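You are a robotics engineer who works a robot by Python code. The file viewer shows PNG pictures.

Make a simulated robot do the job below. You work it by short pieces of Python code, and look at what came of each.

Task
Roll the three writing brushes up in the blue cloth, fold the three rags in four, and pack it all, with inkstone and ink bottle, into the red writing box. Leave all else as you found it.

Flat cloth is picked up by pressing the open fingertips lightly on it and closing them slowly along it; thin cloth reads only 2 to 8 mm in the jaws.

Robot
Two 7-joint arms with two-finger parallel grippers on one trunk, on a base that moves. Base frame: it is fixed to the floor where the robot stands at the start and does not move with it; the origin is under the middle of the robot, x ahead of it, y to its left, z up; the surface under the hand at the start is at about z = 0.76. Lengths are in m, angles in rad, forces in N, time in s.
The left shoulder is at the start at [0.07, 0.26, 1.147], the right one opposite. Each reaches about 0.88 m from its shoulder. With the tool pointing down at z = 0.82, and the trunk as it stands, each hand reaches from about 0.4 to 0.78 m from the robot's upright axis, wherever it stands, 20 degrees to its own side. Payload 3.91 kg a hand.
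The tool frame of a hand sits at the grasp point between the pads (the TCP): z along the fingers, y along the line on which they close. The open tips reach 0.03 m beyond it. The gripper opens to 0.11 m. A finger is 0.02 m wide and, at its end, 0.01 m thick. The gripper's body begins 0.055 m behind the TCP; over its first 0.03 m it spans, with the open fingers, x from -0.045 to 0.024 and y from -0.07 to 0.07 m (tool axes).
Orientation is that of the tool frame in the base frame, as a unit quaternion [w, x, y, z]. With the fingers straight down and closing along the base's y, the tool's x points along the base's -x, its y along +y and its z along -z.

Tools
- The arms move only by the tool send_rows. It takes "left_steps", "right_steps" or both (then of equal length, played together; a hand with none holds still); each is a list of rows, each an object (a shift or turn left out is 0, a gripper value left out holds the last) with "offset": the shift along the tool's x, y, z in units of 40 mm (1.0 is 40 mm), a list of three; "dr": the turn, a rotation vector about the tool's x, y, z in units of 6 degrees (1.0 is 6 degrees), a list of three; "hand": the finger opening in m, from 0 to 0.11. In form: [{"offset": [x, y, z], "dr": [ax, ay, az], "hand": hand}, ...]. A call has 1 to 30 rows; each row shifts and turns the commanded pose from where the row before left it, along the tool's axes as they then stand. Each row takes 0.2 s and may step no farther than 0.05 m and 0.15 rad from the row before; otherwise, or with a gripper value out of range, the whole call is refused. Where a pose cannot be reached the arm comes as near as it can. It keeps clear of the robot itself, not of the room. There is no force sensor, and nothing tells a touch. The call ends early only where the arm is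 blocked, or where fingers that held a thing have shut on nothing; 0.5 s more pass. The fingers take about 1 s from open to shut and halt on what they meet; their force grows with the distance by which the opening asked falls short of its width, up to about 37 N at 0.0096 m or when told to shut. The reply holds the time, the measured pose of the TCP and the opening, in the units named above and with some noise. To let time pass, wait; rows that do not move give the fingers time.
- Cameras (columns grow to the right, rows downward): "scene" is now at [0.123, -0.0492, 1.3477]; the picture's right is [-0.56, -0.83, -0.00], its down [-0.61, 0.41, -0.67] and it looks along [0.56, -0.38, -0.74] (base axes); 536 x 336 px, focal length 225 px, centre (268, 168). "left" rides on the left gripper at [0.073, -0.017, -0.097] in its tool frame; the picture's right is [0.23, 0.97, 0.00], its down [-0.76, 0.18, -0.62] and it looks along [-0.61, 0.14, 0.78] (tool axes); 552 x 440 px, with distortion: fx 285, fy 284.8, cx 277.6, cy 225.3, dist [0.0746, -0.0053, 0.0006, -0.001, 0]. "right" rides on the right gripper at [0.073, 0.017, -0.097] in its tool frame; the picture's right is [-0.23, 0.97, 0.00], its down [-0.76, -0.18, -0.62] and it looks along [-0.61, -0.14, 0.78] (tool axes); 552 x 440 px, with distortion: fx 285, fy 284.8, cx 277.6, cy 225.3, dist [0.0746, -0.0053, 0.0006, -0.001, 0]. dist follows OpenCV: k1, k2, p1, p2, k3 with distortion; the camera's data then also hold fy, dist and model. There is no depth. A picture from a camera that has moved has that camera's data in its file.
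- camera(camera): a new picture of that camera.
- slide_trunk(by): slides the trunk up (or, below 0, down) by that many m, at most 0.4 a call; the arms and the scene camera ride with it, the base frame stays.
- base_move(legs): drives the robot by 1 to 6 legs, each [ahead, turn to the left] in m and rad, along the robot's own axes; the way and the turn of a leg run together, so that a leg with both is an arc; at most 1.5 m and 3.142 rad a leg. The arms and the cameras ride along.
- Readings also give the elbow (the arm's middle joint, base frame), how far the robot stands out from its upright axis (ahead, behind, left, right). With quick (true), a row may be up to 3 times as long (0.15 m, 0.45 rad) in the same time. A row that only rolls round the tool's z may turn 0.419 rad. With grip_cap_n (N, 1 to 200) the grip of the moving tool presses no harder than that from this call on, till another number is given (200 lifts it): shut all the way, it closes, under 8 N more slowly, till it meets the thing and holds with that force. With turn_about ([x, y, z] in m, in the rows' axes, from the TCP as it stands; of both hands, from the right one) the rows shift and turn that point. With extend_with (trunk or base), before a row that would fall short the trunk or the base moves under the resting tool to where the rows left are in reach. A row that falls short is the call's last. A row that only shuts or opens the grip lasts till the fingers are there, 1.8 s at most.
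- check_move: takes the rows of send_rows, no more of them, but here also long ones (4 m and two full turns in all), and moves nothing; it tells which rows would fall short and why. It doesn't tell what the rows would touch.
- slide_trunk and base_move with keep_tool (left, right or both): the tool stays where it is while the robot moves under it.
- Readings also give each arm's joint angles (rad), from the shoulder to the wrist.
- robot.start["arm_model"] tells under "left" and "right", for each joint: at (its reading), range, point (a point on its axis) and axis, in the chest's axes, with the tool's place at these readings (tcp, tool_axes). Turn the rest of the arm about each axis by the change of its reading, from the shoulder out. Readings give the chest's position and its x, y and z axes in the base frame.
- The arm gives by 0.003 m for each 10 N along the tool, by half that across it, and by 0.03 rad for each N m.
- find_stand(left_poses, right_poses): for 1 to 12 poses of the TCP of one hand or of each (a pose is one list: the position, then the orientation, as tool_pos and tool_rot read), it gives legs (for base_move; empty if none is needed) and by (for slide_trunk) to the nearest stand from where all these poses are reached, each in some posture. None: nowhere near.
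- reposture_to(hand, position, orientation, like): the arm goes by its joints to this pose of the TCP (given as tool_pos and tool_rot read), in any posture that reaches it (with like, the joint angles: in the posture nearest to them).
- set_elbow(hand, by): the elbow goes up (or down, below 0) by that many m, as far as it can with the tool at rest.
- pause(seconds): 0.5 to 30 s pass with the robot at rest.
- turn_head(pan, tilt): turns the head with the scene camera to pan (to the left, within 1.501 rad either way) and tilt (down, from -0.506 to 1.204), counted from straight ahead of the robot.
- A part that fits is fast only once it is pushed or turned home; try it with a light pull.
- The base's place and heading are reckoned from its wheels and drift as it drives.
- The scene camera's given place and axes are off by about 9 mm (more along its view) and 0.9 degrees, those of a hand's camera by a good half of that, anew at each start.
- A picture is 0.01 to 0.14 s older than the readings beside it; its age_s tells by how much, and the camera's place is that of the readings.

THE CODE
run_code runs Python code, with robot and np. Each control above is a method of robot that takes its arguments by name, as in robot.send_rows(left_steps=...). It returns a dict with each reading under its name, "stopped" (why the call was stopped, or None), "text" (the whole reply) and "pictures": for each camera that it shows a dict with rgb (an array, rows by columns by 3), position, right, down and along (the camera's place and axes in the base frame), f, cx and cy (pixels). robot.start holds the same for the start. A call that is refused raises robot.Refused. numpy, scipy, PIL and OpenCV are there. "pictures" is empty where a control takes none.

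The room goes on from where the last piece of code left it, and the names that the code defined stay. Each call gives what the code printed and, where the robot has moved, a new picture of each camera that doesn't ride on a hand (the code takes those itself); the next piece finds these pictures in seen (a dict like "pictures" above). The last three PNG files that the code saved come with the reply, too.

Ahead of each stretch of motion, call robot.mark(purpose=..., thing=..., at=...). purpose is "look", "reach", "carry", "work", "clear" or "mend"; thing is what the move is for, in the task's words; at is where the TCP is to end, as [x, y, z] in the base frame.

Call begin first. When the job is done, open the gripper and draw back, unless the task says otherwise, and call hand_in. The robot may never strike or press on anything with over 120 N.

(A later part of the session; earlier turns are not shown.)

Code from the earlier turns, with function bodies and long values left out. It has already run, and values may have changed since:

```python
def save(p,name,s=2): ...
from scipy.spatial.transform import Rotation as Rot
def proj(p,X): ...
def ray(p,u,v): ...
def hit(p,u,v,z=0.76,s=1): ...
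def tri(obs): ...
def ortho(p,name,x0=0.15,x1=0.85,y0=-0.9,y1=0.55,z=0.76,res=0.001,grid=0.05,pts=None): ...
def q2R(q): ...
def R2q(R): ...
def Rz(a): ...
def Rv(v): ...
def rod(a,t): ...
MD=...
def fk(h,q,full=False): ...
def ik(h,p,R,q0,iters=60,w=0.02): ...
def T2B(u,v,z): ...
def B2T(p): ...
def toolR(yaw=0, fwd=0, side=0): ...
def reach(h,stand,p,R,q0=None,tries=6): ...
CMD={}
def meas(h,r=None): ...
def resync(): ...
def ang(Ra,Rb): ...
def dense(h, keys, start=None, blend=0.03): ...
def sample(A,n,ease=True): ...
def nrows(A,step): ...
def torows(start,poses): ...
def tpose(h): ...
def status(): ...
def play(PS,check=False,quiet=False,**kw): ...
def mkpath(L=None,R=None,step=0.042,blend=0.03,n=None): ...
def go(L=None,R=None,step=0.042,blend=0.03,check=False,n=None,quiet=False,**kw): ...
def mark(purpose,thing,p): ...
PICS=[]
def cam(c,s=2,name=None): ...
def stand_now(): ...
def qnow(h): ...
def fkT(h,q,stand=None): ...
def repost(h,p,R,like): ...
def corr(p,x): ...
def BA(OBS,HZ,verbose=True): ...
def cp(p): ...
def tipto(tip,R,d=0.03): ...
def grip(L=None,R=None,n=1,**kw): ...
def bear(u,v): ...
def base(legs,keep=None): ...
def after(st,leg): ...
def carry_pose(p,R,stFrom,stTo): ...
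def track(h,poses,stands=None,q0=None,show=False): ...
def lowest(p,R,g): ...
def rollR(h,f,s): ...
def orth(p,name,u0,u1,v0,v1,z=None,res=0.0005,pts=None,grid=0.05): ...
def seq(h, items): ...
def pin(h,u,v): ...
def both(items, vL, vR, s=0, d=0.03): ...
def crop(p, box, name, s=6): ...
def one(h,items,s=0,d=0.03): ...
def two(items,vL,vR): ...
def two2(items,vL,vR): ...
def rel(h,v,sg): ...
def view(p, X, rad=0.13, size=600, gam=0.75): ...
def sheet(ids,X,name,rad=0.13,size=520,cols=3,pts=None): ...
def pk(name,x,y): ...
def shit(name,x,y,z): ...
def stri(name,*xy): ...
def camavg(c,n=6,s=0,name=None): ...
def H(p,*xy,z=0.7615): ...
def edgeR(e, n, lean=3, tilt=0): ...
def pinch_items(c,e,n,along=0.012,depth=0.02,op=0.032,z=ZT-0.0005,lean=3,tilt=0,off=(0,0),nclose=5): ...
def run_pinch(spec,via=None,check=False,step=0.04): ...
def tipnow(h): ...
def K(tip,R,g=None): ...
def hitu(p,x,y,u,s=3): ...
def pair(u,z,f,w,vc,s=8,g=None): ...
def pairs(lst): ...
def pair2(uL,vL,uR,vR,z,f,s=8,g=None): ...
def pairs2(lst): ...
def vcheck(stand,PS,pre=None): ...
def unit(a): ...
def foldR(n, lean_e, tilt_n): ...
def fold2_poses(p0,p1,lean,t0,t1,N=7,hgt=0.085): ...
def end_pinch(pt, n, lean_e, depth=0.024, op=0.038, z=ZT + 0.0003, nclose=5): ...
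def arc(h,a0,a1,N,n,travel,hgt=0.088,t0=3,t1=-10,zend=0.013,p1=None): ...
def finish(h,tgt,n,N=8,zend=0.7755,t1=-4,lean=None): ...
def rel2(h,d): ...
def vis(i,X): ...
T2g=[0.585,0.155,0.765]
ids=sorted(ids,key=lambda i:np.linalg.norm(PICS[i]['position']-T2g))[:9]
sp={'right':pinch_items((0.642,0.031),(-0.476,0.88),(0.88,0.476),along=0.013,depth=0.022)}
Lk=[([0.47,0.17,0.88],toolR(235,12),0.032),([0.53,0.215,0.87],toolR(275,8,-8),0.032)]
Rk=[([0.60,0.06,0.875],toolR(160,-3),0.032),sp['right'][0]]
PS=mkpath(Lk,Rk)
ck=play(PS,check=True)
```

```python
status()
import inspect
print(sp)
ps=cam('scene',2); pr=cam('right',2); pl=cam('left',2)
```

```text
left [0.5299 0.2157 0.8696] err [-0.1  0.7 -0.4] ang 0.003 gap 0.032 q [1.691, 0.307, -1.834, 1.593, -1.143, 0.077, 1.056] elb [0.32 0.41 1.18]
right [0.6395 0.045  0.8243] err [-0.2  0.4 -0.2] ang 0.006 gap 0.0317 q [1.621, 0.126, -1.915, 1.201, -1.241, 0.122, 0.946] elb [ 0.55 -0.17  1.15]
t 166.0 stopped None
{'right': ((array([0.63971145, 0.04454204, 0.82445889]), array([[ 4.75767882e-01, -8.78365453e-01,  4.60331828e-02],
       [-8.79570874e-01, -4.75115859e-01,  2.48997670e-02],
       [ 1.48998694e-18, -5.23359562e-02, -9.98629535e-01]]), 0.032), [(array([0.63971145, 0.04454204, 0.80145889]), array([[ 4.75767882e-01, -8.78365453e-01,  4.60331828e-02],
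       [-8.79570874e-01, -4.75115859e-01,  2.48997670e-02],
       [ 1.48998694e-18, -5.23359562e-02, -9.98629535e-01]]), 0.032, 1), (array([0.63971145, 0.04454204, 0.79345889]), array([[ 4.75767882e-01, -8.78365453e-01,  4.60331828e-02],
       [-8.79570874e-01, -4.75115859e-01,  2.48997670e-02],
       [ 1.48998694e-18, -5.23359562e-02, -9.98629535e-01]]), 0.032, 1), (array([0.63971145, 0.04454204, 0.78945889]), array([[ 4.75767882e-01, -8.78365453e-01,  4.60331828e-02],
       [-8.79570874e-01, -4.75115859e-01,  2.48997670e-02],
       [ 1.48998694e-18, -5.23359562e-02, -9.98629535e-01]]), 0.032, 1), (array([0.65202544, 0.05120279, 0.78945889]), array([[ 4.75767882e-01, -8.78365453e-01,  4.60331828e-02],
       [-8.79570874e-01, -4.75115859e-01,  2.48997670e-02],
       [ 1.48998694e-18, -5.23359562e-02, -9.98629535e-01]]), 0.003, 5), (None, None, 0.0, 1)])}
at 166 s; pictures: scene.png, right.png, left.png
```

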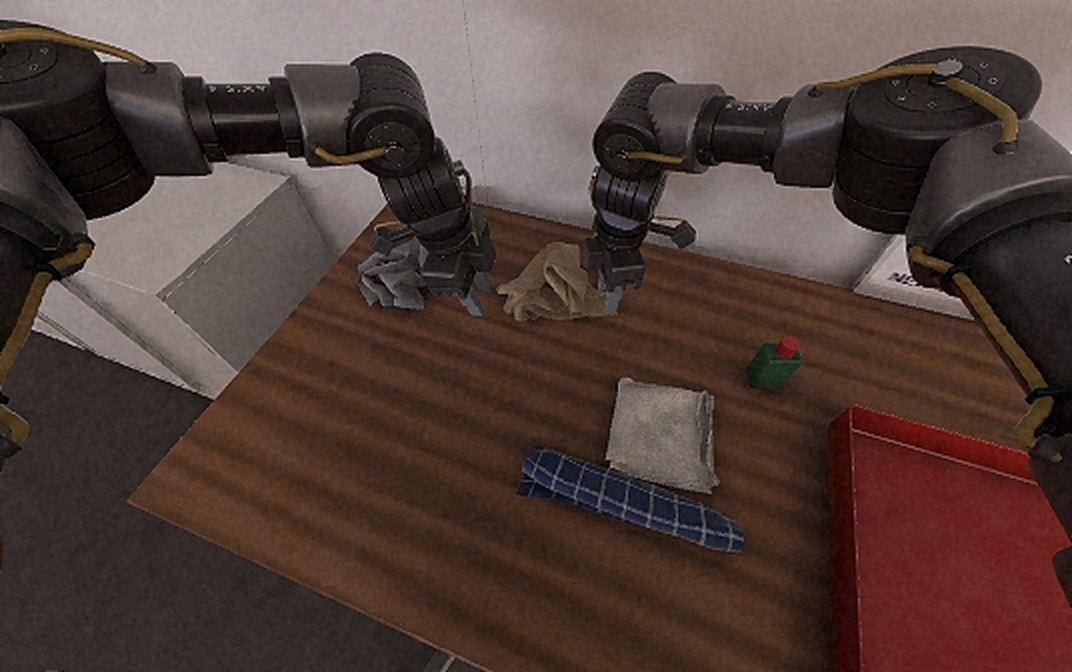

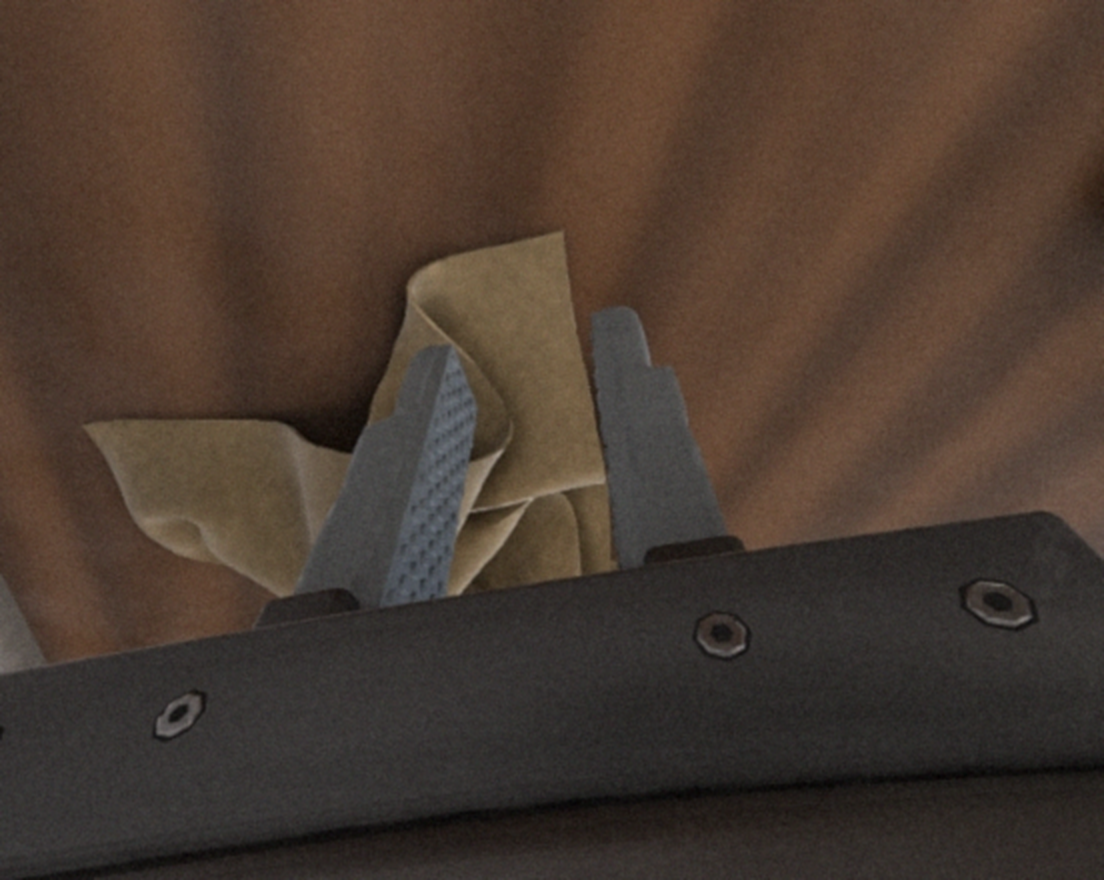

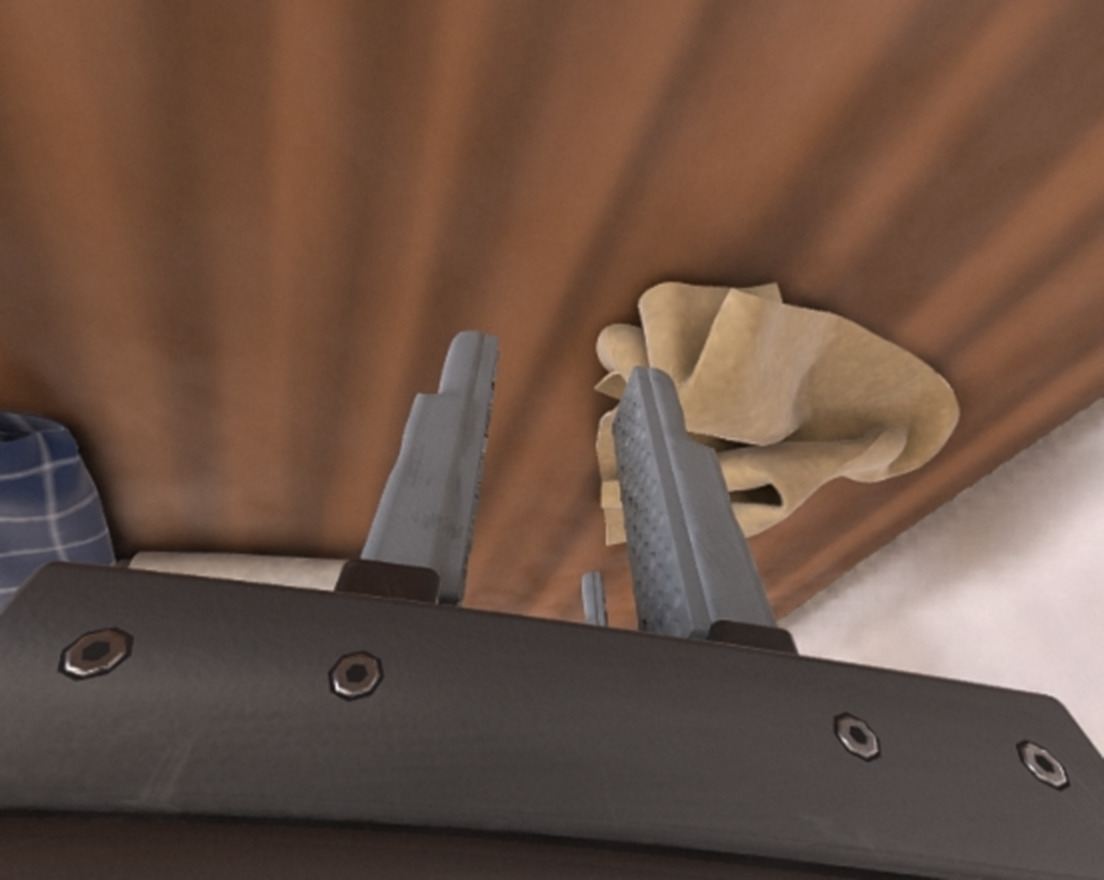

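```python
print(H(pr,(563,232),(606,480),(440,262),(83,426),(280,420)))
print(H(pl,(778,284),(730,289),(594,389),(608,545)))
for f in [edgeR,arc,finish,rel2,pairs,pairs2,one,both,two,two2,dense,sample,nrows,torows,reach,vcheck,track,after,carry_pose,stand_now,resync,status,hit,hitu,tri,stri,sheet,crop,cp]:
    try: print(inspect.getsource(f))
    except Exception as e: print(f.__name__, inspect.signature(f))
```

```text
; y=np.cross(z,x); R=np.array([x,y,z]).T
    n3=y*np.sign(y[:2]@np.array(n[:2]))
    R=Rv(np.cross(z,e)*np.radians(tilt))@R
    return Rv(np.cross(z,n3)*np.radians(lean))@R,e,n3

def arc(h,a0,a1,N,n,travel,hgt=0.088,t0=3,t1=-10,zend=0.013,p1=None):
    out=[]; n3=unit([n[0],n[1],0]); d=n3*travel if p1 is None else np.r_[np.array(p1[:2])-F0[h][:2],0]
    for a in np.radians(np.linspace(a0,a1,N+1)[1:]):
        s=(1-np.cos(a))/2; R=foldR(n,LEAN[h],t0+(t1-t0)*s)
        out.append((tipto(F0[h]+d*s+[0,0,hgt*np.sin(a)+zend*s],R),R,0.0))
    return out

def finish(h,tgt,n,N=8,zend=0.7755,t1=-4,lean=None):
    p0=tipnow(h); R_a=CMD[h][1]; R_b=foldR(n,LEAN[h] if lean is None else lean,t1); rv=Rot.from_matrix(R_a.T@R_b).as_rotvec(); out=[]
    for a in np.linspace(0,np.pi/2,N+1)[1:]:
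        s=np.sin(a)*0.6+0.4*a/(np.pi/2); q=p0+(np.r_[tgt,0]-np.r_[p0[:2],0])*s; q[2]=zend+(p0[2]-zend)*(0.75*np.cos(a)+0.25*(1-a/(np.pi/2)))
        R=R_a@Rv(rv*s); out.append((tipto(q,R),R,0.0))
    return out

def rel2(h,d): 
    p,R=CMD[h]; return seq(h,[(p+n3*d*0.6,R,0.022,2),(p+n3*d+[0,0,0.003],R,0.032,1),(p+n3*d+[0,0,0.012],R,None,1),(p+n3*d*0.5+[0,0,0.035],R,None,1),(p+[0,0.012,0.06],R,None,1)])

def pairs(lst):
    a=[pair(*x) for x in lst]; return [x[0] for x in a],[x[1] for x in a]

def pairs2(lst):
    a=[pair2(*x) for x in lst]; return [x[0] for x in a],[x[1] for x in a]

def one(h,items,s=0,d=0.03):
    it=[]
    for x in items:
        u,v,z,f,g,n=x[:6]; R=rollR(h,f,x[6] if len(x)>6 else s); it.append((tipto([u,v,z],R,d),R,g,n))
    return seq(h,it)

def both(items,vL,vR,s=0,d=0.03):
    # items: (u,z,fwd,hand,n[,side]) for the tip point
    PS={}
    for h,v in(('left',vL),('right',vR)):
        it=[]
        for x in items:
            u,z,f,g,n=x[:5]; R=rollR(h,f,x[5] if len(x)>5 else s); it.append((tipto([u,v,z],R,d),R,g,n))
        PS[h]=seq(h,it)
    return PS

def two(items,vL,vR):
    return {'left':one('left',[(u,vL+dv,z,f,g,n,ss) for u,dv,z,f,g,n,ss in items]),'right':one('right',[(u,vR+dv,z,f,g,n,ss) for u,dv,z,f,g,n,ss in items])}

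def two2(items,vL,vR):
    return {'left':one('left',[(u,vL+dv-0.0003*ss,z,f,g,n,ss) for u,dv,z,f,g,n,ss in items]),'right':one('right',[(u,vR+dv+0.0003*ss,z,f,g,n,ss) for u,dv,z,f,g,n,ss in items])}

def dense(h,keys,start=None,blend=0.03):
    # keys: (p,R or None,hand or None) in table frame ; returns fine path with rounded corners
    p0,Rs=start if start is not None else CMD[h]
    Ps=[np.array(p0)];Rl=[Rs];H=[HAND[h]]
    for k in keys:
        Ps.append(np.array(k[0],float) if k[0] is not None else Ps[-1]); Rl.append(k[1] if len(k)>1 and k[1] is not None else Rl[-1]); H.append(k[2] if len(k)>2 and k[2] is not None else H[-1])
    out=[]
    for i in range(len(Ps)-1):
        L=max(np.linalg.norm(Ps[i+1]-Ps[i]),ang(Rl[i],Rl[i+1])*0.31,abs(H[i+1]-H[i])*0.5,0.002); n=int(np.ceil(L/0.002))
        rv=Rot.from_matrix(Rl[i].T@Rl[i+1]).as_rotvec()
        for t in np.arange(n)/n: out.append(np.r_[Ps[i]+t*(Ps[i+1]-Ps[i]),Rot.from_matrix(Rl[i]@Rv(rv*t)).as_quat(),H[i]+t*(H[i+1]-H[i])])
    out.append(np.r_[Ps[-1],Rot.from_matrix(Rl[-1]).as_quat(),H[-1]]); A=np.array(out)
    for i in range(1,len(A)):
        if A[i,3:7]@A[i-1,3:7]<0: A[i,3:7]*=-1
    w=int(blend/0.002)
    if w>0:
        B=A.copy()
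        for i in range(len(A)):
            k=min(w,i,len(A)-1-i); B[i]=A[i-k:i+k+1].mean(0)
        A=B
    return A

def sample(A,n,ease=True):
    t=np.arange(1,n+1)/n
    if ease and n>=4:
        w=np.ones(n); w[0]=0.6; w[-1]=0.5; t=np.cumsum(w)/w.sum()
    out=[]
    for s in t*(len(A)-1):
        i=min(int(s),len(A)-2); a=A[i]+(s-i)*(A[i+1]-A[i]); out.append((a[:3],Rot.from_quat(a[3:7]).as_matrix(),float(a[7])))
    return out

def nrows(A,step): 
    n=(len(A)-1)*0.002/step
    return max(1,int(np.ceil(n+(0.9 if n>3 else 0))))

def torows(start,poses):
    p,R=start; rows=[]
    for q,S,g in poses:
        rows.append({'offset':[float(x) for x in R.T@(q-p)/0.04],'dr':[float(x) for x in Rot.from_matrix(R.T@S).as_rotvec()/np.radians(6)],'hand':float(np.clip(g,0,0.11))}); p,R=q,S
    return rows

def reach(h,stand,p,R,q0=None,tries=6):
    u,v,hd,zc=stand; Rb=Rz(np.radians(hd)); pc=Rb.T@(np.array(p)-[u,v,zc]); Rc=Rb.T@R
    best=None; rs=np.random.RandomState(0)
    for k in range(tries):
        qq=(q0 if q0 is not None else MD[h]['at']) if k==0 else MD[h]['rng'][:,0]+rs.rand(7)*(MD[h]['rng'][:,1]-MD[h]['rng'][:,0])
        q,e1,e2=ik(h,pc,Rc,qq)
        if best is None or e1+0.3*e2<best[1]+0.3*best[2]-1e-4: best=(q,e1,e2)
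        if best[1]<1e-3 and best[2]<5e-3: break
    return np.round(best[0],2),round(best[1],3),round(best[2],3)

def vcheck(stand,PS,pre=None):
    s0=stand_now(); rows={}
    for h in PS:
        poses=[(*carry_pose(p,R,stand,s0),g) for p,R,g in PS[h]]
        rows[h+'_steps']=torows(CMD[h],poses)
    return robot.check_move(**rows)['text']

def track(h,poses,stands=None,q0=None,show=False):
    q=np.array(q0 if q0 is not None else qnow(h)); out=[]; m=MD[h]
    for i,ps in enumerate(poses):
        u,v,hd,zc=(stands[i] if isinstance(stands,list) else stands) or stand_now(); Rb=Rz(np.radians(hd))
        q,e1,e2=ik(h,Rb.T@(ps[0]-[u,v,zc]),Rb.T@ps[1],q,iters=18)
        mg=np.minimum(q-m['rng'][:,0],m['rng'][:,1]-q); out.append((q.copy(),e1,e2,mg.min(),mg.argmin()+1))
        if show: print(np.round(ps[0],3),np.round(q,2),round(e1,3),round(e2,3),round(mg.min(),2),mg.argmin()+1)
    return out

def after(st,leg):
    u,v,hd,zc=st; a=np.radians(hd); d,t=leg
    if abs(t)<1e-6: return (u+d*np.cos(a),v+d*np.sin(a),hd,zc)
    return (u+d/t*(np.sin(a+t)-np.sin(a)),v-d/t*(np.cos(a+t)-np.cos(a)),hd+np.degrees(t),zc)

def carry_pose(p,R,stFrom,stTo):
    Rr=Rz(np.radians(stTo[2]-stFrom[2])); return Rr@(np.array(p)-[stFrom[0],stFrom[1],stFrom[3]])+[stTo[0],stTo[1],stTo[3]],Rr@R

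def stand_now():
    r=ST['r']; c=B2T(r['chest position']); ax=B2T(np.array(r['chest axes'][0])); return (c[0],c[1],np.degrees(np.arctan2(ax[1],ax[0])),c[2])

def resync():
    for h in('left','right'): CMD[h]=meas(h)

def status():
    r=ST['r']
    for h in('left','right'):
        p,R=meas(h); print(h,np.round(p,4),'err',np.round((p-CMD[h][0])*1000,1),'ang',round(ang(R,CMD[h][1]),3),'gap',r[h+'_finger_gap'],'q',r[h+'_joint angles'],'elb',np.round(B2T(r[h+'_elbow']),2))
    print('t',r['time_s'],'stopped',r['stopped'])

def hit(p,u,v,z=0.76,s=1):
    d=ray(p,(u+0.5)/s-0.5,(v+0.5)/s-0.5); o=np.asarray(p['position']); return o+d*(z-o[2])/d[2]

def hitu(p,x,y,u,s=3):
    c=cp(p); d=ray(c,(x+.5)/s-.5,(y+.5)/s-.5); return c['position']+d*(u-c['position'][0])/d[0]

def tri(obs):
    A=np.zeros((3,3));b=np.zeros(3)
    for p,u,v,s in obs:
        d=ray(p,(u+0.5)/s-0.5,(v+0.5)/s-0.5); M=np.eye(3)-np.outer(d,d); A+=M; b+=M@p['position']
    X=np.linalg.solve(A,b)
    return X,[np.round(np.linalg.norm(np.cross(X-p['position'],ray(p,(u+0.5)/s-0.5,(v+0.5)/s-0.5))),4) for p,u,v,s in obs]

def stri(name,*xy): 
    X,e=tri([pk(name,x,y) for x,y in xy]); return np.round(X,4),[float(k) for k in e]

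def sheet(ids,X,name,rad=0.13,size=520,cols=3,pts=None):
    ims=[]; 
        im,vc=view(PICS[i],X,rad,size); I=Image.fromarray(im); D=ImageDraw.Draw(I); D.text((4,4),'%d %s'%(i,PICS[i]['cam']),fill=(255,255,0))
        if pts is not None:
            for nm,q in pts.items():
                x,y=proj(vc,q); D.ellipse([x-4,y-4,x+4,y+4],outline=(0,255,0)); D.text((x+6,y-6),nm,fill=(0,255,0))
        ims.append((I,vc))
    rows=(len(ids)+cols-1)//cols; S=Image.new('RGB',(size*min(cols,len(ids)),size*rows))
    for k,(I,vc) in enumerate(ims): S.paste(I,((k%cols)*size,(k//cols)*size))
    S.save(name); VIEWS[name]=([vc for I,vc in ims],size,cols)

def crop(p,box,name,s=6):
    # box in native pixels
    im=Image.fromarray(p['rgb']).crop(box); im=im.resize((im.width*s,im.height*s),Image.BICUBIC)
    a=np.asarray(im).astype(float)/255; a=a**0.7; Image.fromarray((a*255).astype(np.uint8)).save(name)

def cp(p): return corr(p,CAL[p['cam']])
at 166 s; pictures: none, as the robot has not moved
```

```python
print(H(pr,(563,232),(606,480),(440,262),(83,426),(280,420)))
print(H(pl,(778,284),(730,289),(594,389),(608,545)))
orth(pr,'o_r.png',0.52,0.82,-0.03,0.27,res=0.0004)
orth(pl,'o_l.png',0.52,0.82,-0.03,0.27,res=0.0004)
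orth(camavg('scene',6),'o_s.png',0.52,0.82,-0.03,0.27,res=0.0004)
```

```text
[[0.6405, 0.0227], [0.6022, 0.1018], [0.6703, 0.0398], [0.7764, 0.1315], [0.7142, 0.1092]]
[[0.6296, 0.217], [0.6128, 0.2102], [0.5815, 0.1494], [0.6395, 0.0291]]
at 166 s; pictures: o_r.png, o_l.png, o_s.png
```

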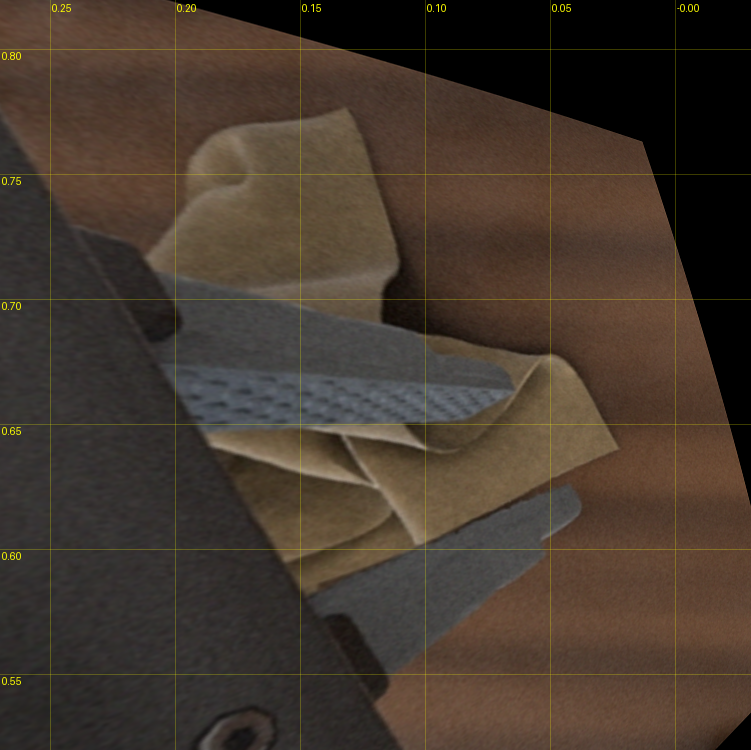

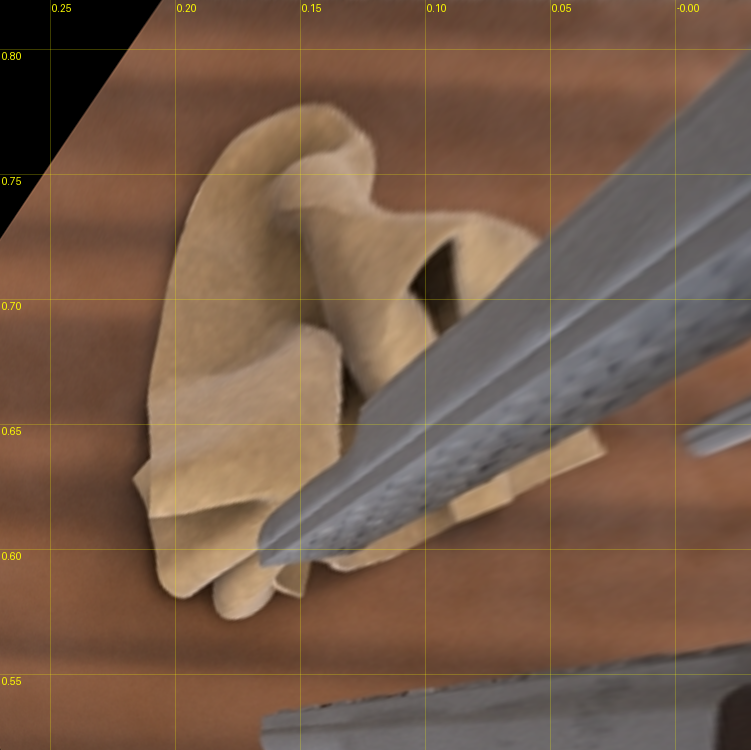

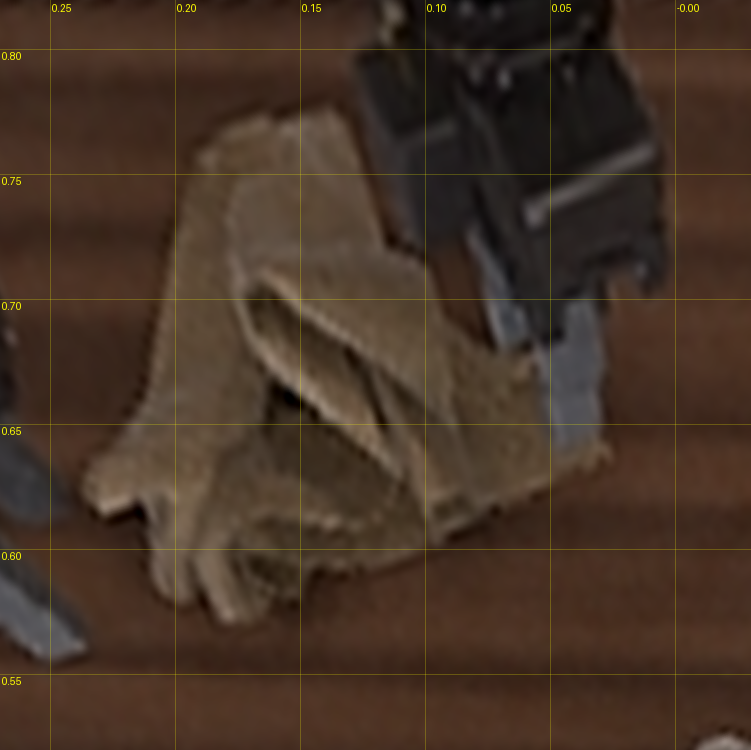

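```python
c=(0.6403,0.0245); e=(-0.436,0.9); n=(0.9,0.436)
pre,it=pinch_items(c,e,n,along=0.0135,depth=0.021)
mark('reach','tan rag',it[3][0])
PS={'right':seq('right',it)}
ck=play(PS,check=True)
if 'every row' in ck['text']: play(PS)
pr=cam('right',2)
```

```text
9 rows: every row is in reach
left [0.5294 0.2155 0.87  ] err [-0.6  0.5 -0. ] ang 0.003 gap 0.032 q [1.689, 0.307, -1.836, 1.593, -1.141, 0.075, 1.056] elb [0.32 0.41 1.18]
right [0.6503 0.045  0.7916] err [0.2 0.7 2.1] ang 0.003 gap 0.0017 q [1.567, 0.094, -1.967, 1.096, -1.182, 0.131, 0.927] elb [ 0.54 -0.16  1.13]
t 168.5 stopped None
at 169 s; pictures: scene, right.png
```

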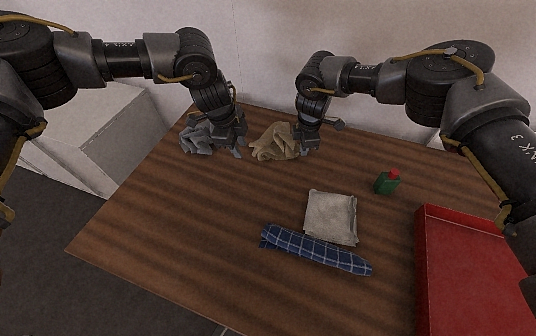

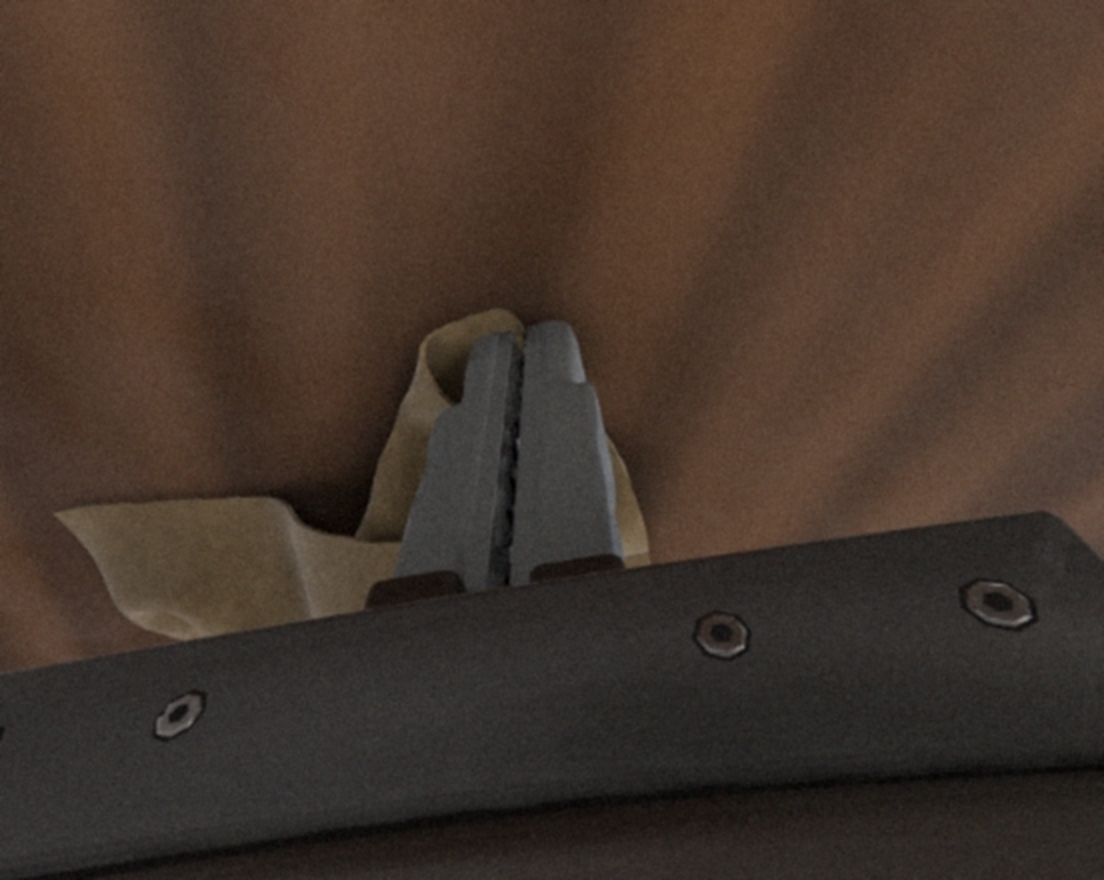

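```python
R1=rollR('right',8,6)
keys=[K((0.647,0.03,0.785),CMD['right'][1],0.0),K((0.61,-0.085,0.80),R1,0.0)]
mark('work','tan rag',keys[-1][0])
ck=go(None,keys,step=0.025,check=True)
if 'every row' in ck['text']: go(None,keys,step=0.025)
pl=camavg('left',3,2); ps=camavg('scene',6); orth(ps,'o_s.png',0.48,0.82,-0.12,0.27,res=0.0004); pr=cam('right',2)
```

```text
8 rows: every row is in reach
left [0.53   0.2152 0.8699] err [-0.   0.2 -0.1] ang 0.003 gap 0.032 q [1.693, 0.307, -1.838, 1.595, -1.141, 0.077, 1.056] elb [0.32 0.41 1.18]
right [ 0.6059 -0.0879  0.83  ] err [0.1 0.2 0.5] ang 0.005 gap 0.0017 q [1.609, 0.576, -1.826, 1.831, -1.229, -0.169, 1.574] elb [ 0.56 -0.34  1.15]
t 170.5 stopped None
at 171 s; pictures: scene, left.png, o_s.png, right.png
```

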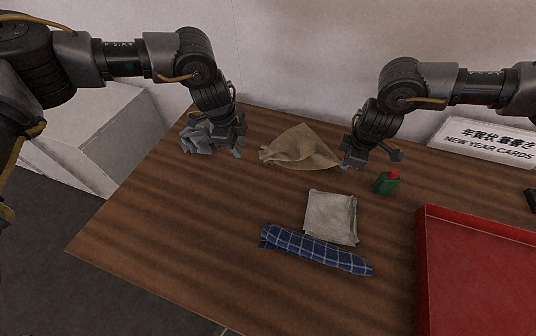

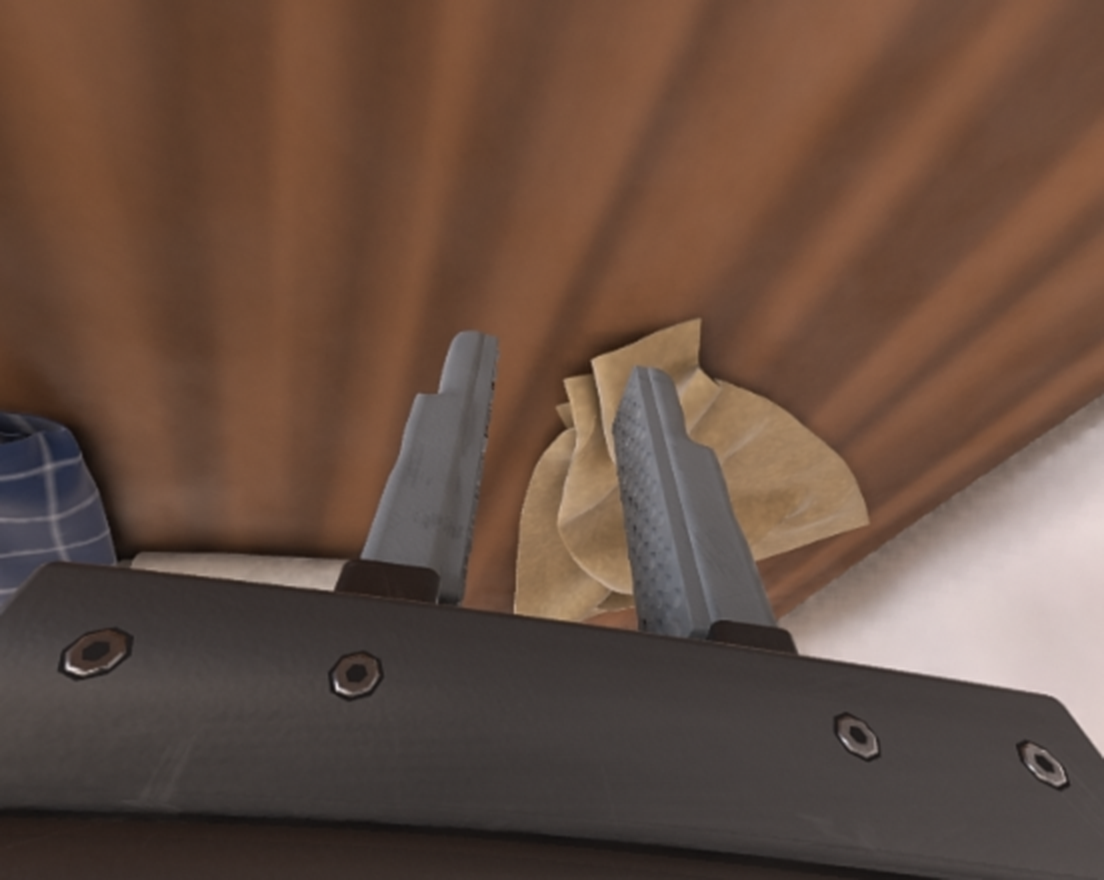

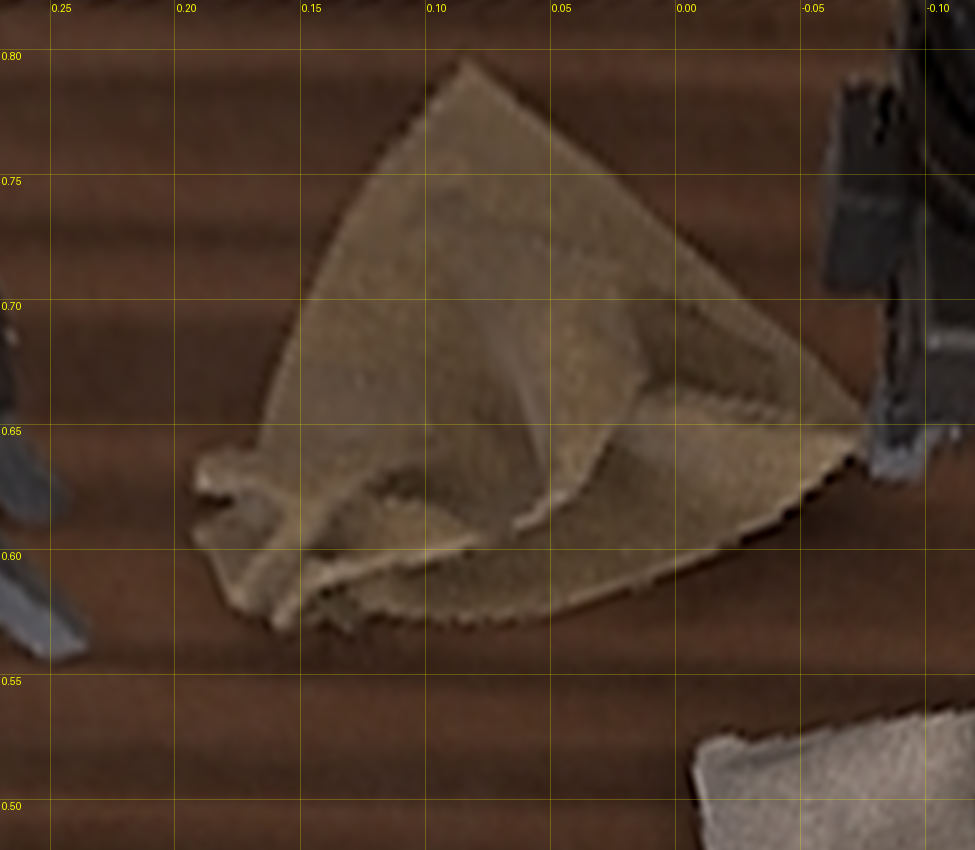

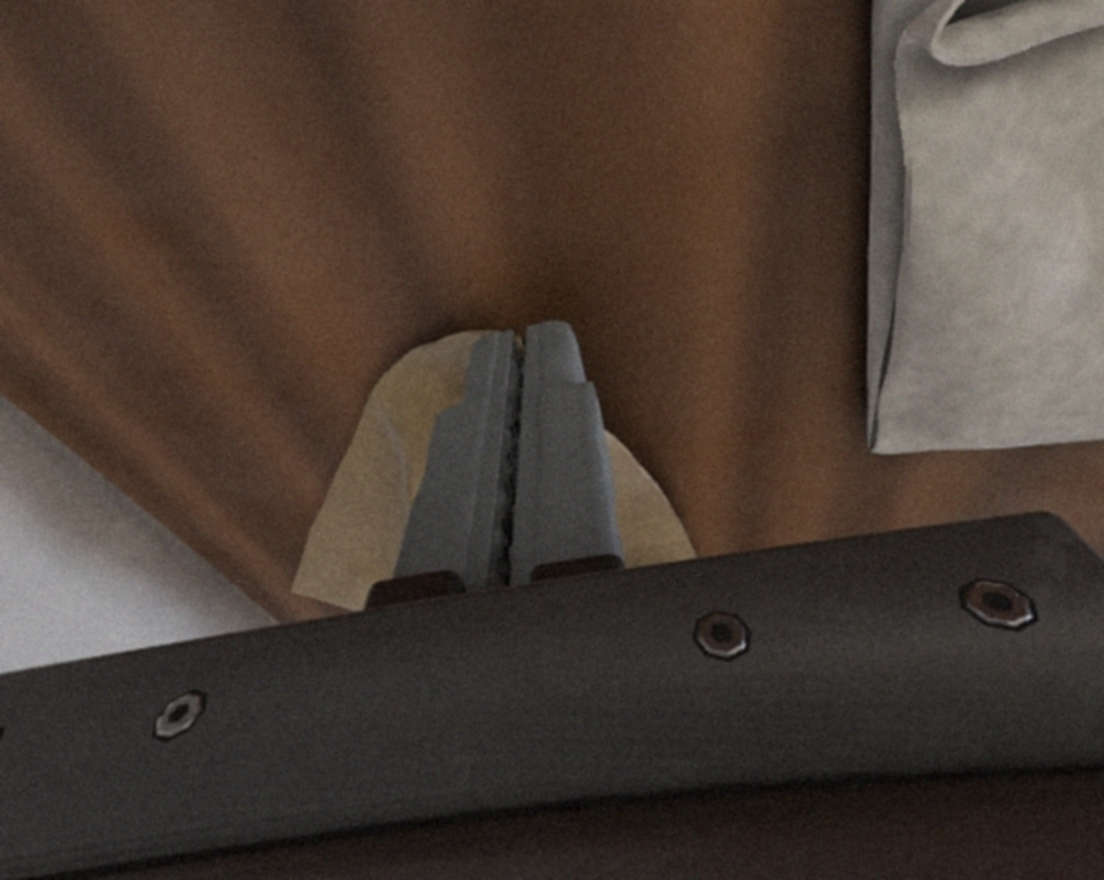

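```python
pl=camavg('left',8); crop(pl,(245,145,375,275),'c_l.png',8)
ps=camavg('scene',12); crop(ps,(250,115,350,180),'c_s.png',10)
print(H(pl,(557,406),(565,379),(592,359),(700,320),(868,525)))
```

```text
[[0.569, 0.1352], [0.5671, 0.1515], [0.5743, 0.1648], [0.6091, 0.1944], [0.7923, 0.0836]]
at 171 s; pictures: c_l.png, c_s.png
```

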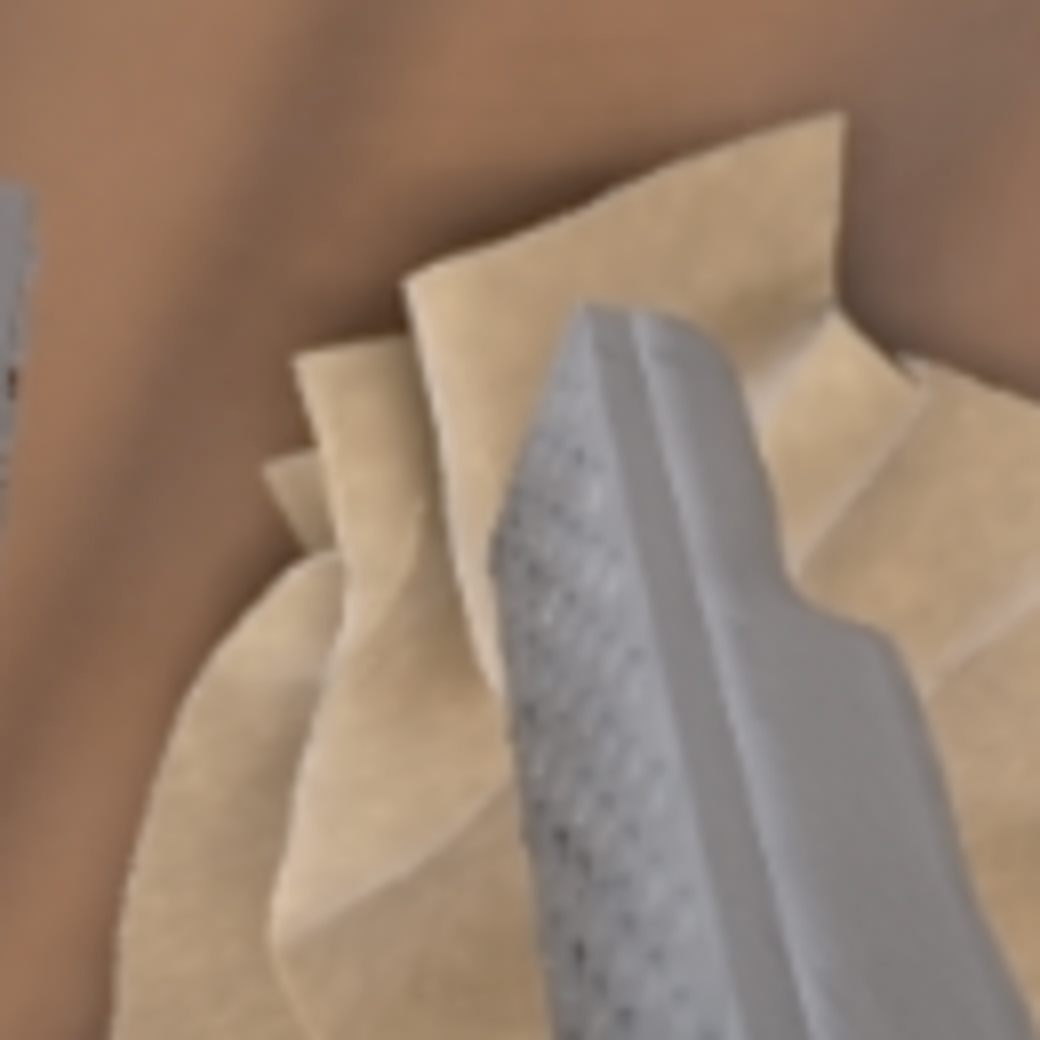

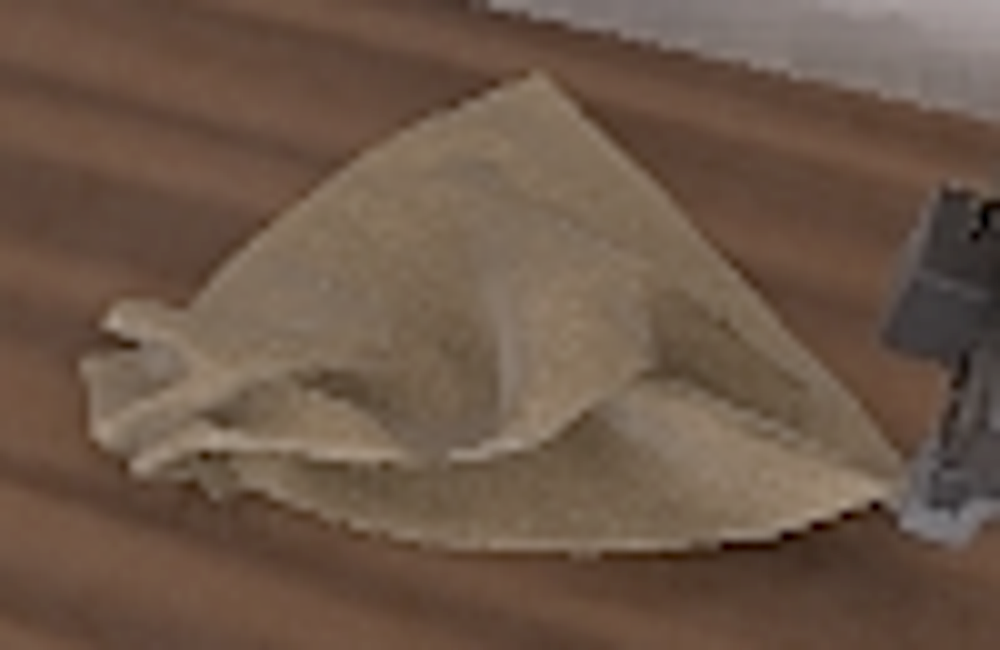

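```python
st=stand_now()
for c in [(0.69,0.03),(0.71,0.04)]:
  for tilt in(-15,-25):
    e=(-0.55,0.835); n=(-0.835,-0.55)
    pre,it=pinch_items(c,e,n,along=0.014,depth=0.022,tilt=tilt)
    print(c,tilt,reach('left',st,it[2][0],it[2][1],qnow('left'),tries=1),reach('left',st,pre[0],pre[1],qnow('left'),tries=1))
Rr=toolR(120,12,8); print(Rr[:,2],reach('right',st,tipto((0.53,-0.06,0.90),Rr),Rr,qnow('right'),tries=1))
print(MD['left']['rng'])
e=(-0.55,0.835); n=(-0.835,-0.55)
pre,it=pinch_items((0.69,0.03),e,n,along=0.014,depth=0.022,tilt=-22)
Rl=pre[1]
kL=[K((0.60,0.16,0.86),None if False else CMD['left'][1]@Rv(Rot.from_matrix(CMD['left'][1].T@Rl).as_rotvec()*0.55),0.032),K((0.68,0.06,0.835),Rl,0.032)]
kR=[K((0.575,-0.075,0.865),toolR(105,10,7),0.0),K((0.53,-0.06,0.90),Rr,0.0)]
PS=mkpath(kL,kR,step=0.042); ck=play(PS,check=True)
for h in PS: print(h,[ (round(x[1],3),round(x[3],2),x[4]) for x in track(h,PS[h])][::3])
```

```text
(0.69, 0.03) -15 (array([ 1.59, -0.37, -2.54,  0.68, -0.44,  0.72, -1.3 ]), np.float64(0.013), np.float64(0.034)) (array([ 1.67, -0.37, -2.54,  0.73, -0.43,  0.76, -1.26]), np.float64(0.009), np.float64(0.025))
(0.69, 0.03) -25 (array([ 1.47, -0.28, -2.07,  0.58, -0.77,  0.51, -1.76]), np.float64(0.0), np.float64(0.0)) (array([ 1.54, -0.25, -2.01,  0.67, -0.83,  0.48, -1.74]), np.float64(0.0), np.float64(0.0))
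(0.71, 0.04) -15 (array([ 1.56, -0.37, -2.54,  0.59, -0.46,  0.76, -1.36]), np.float64(0.021), np.float64(0.052)) (array([ 1.63, -0.37, -2.54,  0.63, -0.46,  0.8 , -1.32]), np.float64(0.017), np.float64(0.043))
(0.71, 0.04) -25 (array([ 1.46, -0.36, -2.38,  0.42, -0.53,  0.76, -1.54]), np.float64(0.0), np.float64(0.0)) (array([ 1.54, -0.33, -2.25,  0.5 , -0.67,  0.71, -1.63]), np.float64(0.0), np.float64(0.0))
[ 0.20791169  0.13613183 -0.96862834] (array([ 1.97,  0.46, -1.97,  2.23, -1.16, -0.09,  1.57]), np.float64(0.0), np.float64(0.0))
[[-1.15192  2.96706]
 [-0.40143  2.56563]
 [-2.56563  2.56563]
 [ 0.03491  2.51327]
 [-1.46608  1.46608]
 [-2.00713  2.00713]
 [-3.00197  3.00197]]
21 rows: every row is in reach
left [(np.float64(0.0), np.float64(0.35), np.int64(5)), (np.float64(0.0), np.float64(0.4), np.int64(5)), (np.float64(0.0), np.float64(0.43), np.int64(5)), (np.float64(0.0), np.float64(0.45), np.int64(5)), (np.float64(0.0), np.float64(0.47), np.int64(5)), (np.float64(0.0), np.float64(0.42), np.int64(2)), (np.float64(0.0), np.float64(0.26), np.int64(2))]
right [(np.float64(0.0), np.float64(0.26), np.int64(5)), (np.float64(0.0), np.float64(0.29), np.int64(5)), (np.float64(0.0), np.float64(0.29), np.int64(5)), (np.float64(0.0), np.float64(0.29), np.int64(5)), (np.float64(0.0), np.float64(0.29), np.int64(5)), (np.float64(0.0), np.float64(0.3), np.int64(5)), (np.float64(0.0), np.float64(0.3), np.int64(5))]
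at 171 s; pictures: scene
```

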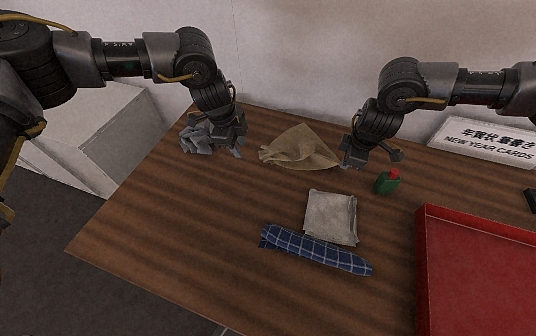

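```python
def hold(P,n): return P+[P[-1]]*(n-len(P))
Rl=pinch_items((0.69,0.03),e,n,along=0.014,depth=0.022,tilt=-24)[0][1]
Rm=CMD['left'][1]@Rv(Rot.from_matrix(CMD['left'][1].T@Rl).as_rotvec()*0.55)
kL=[K((0.60,0.17,0.865),Rm,0.032),K((0.675,0.06,0.835),Rl,0.032)]
PL=mkpath(kL,None,step=0.045)['left']; PR=mkpath(None,kR,n=14)['right']
PS={'left':PL,'right':hold(PR,len(PL))}
mark('reach','tan rag',kL[-1][0])
ck=play(PS,check=True)
if 'every row' in ck['text']: play(PS)
pl=camavg('left',3,2); ps=camavg('scene',6); orth(ps,'o_s.png',0.44,0.80,-0.12,0.27,res=0.0004); pr=cam('right',2)
```

```text
20 rows: every row is in reach
left [0.6695 0.0714 0.8618] err [ 0.1  0.4 -0.6] ang 0.008 gap 0.032 q [1.705, -0.195, -2.248, 0.881, -0.579, 0.592, -1.45] elb [0.38 0.24 1.17]
right [ 0.5243 -0.0639  0.9289] err [ 0.5  0.2 -0.2] ang 0.006 gap 0.0017 q [1.915, 0.478, -1.883, 2.225, -1.243, -0.094, 1.56] elb [ 0.54 -0.31  1.25]
t 175.2 stopped None
at 175 s; pictures: scene, left.png, o_s.png, right.png
```

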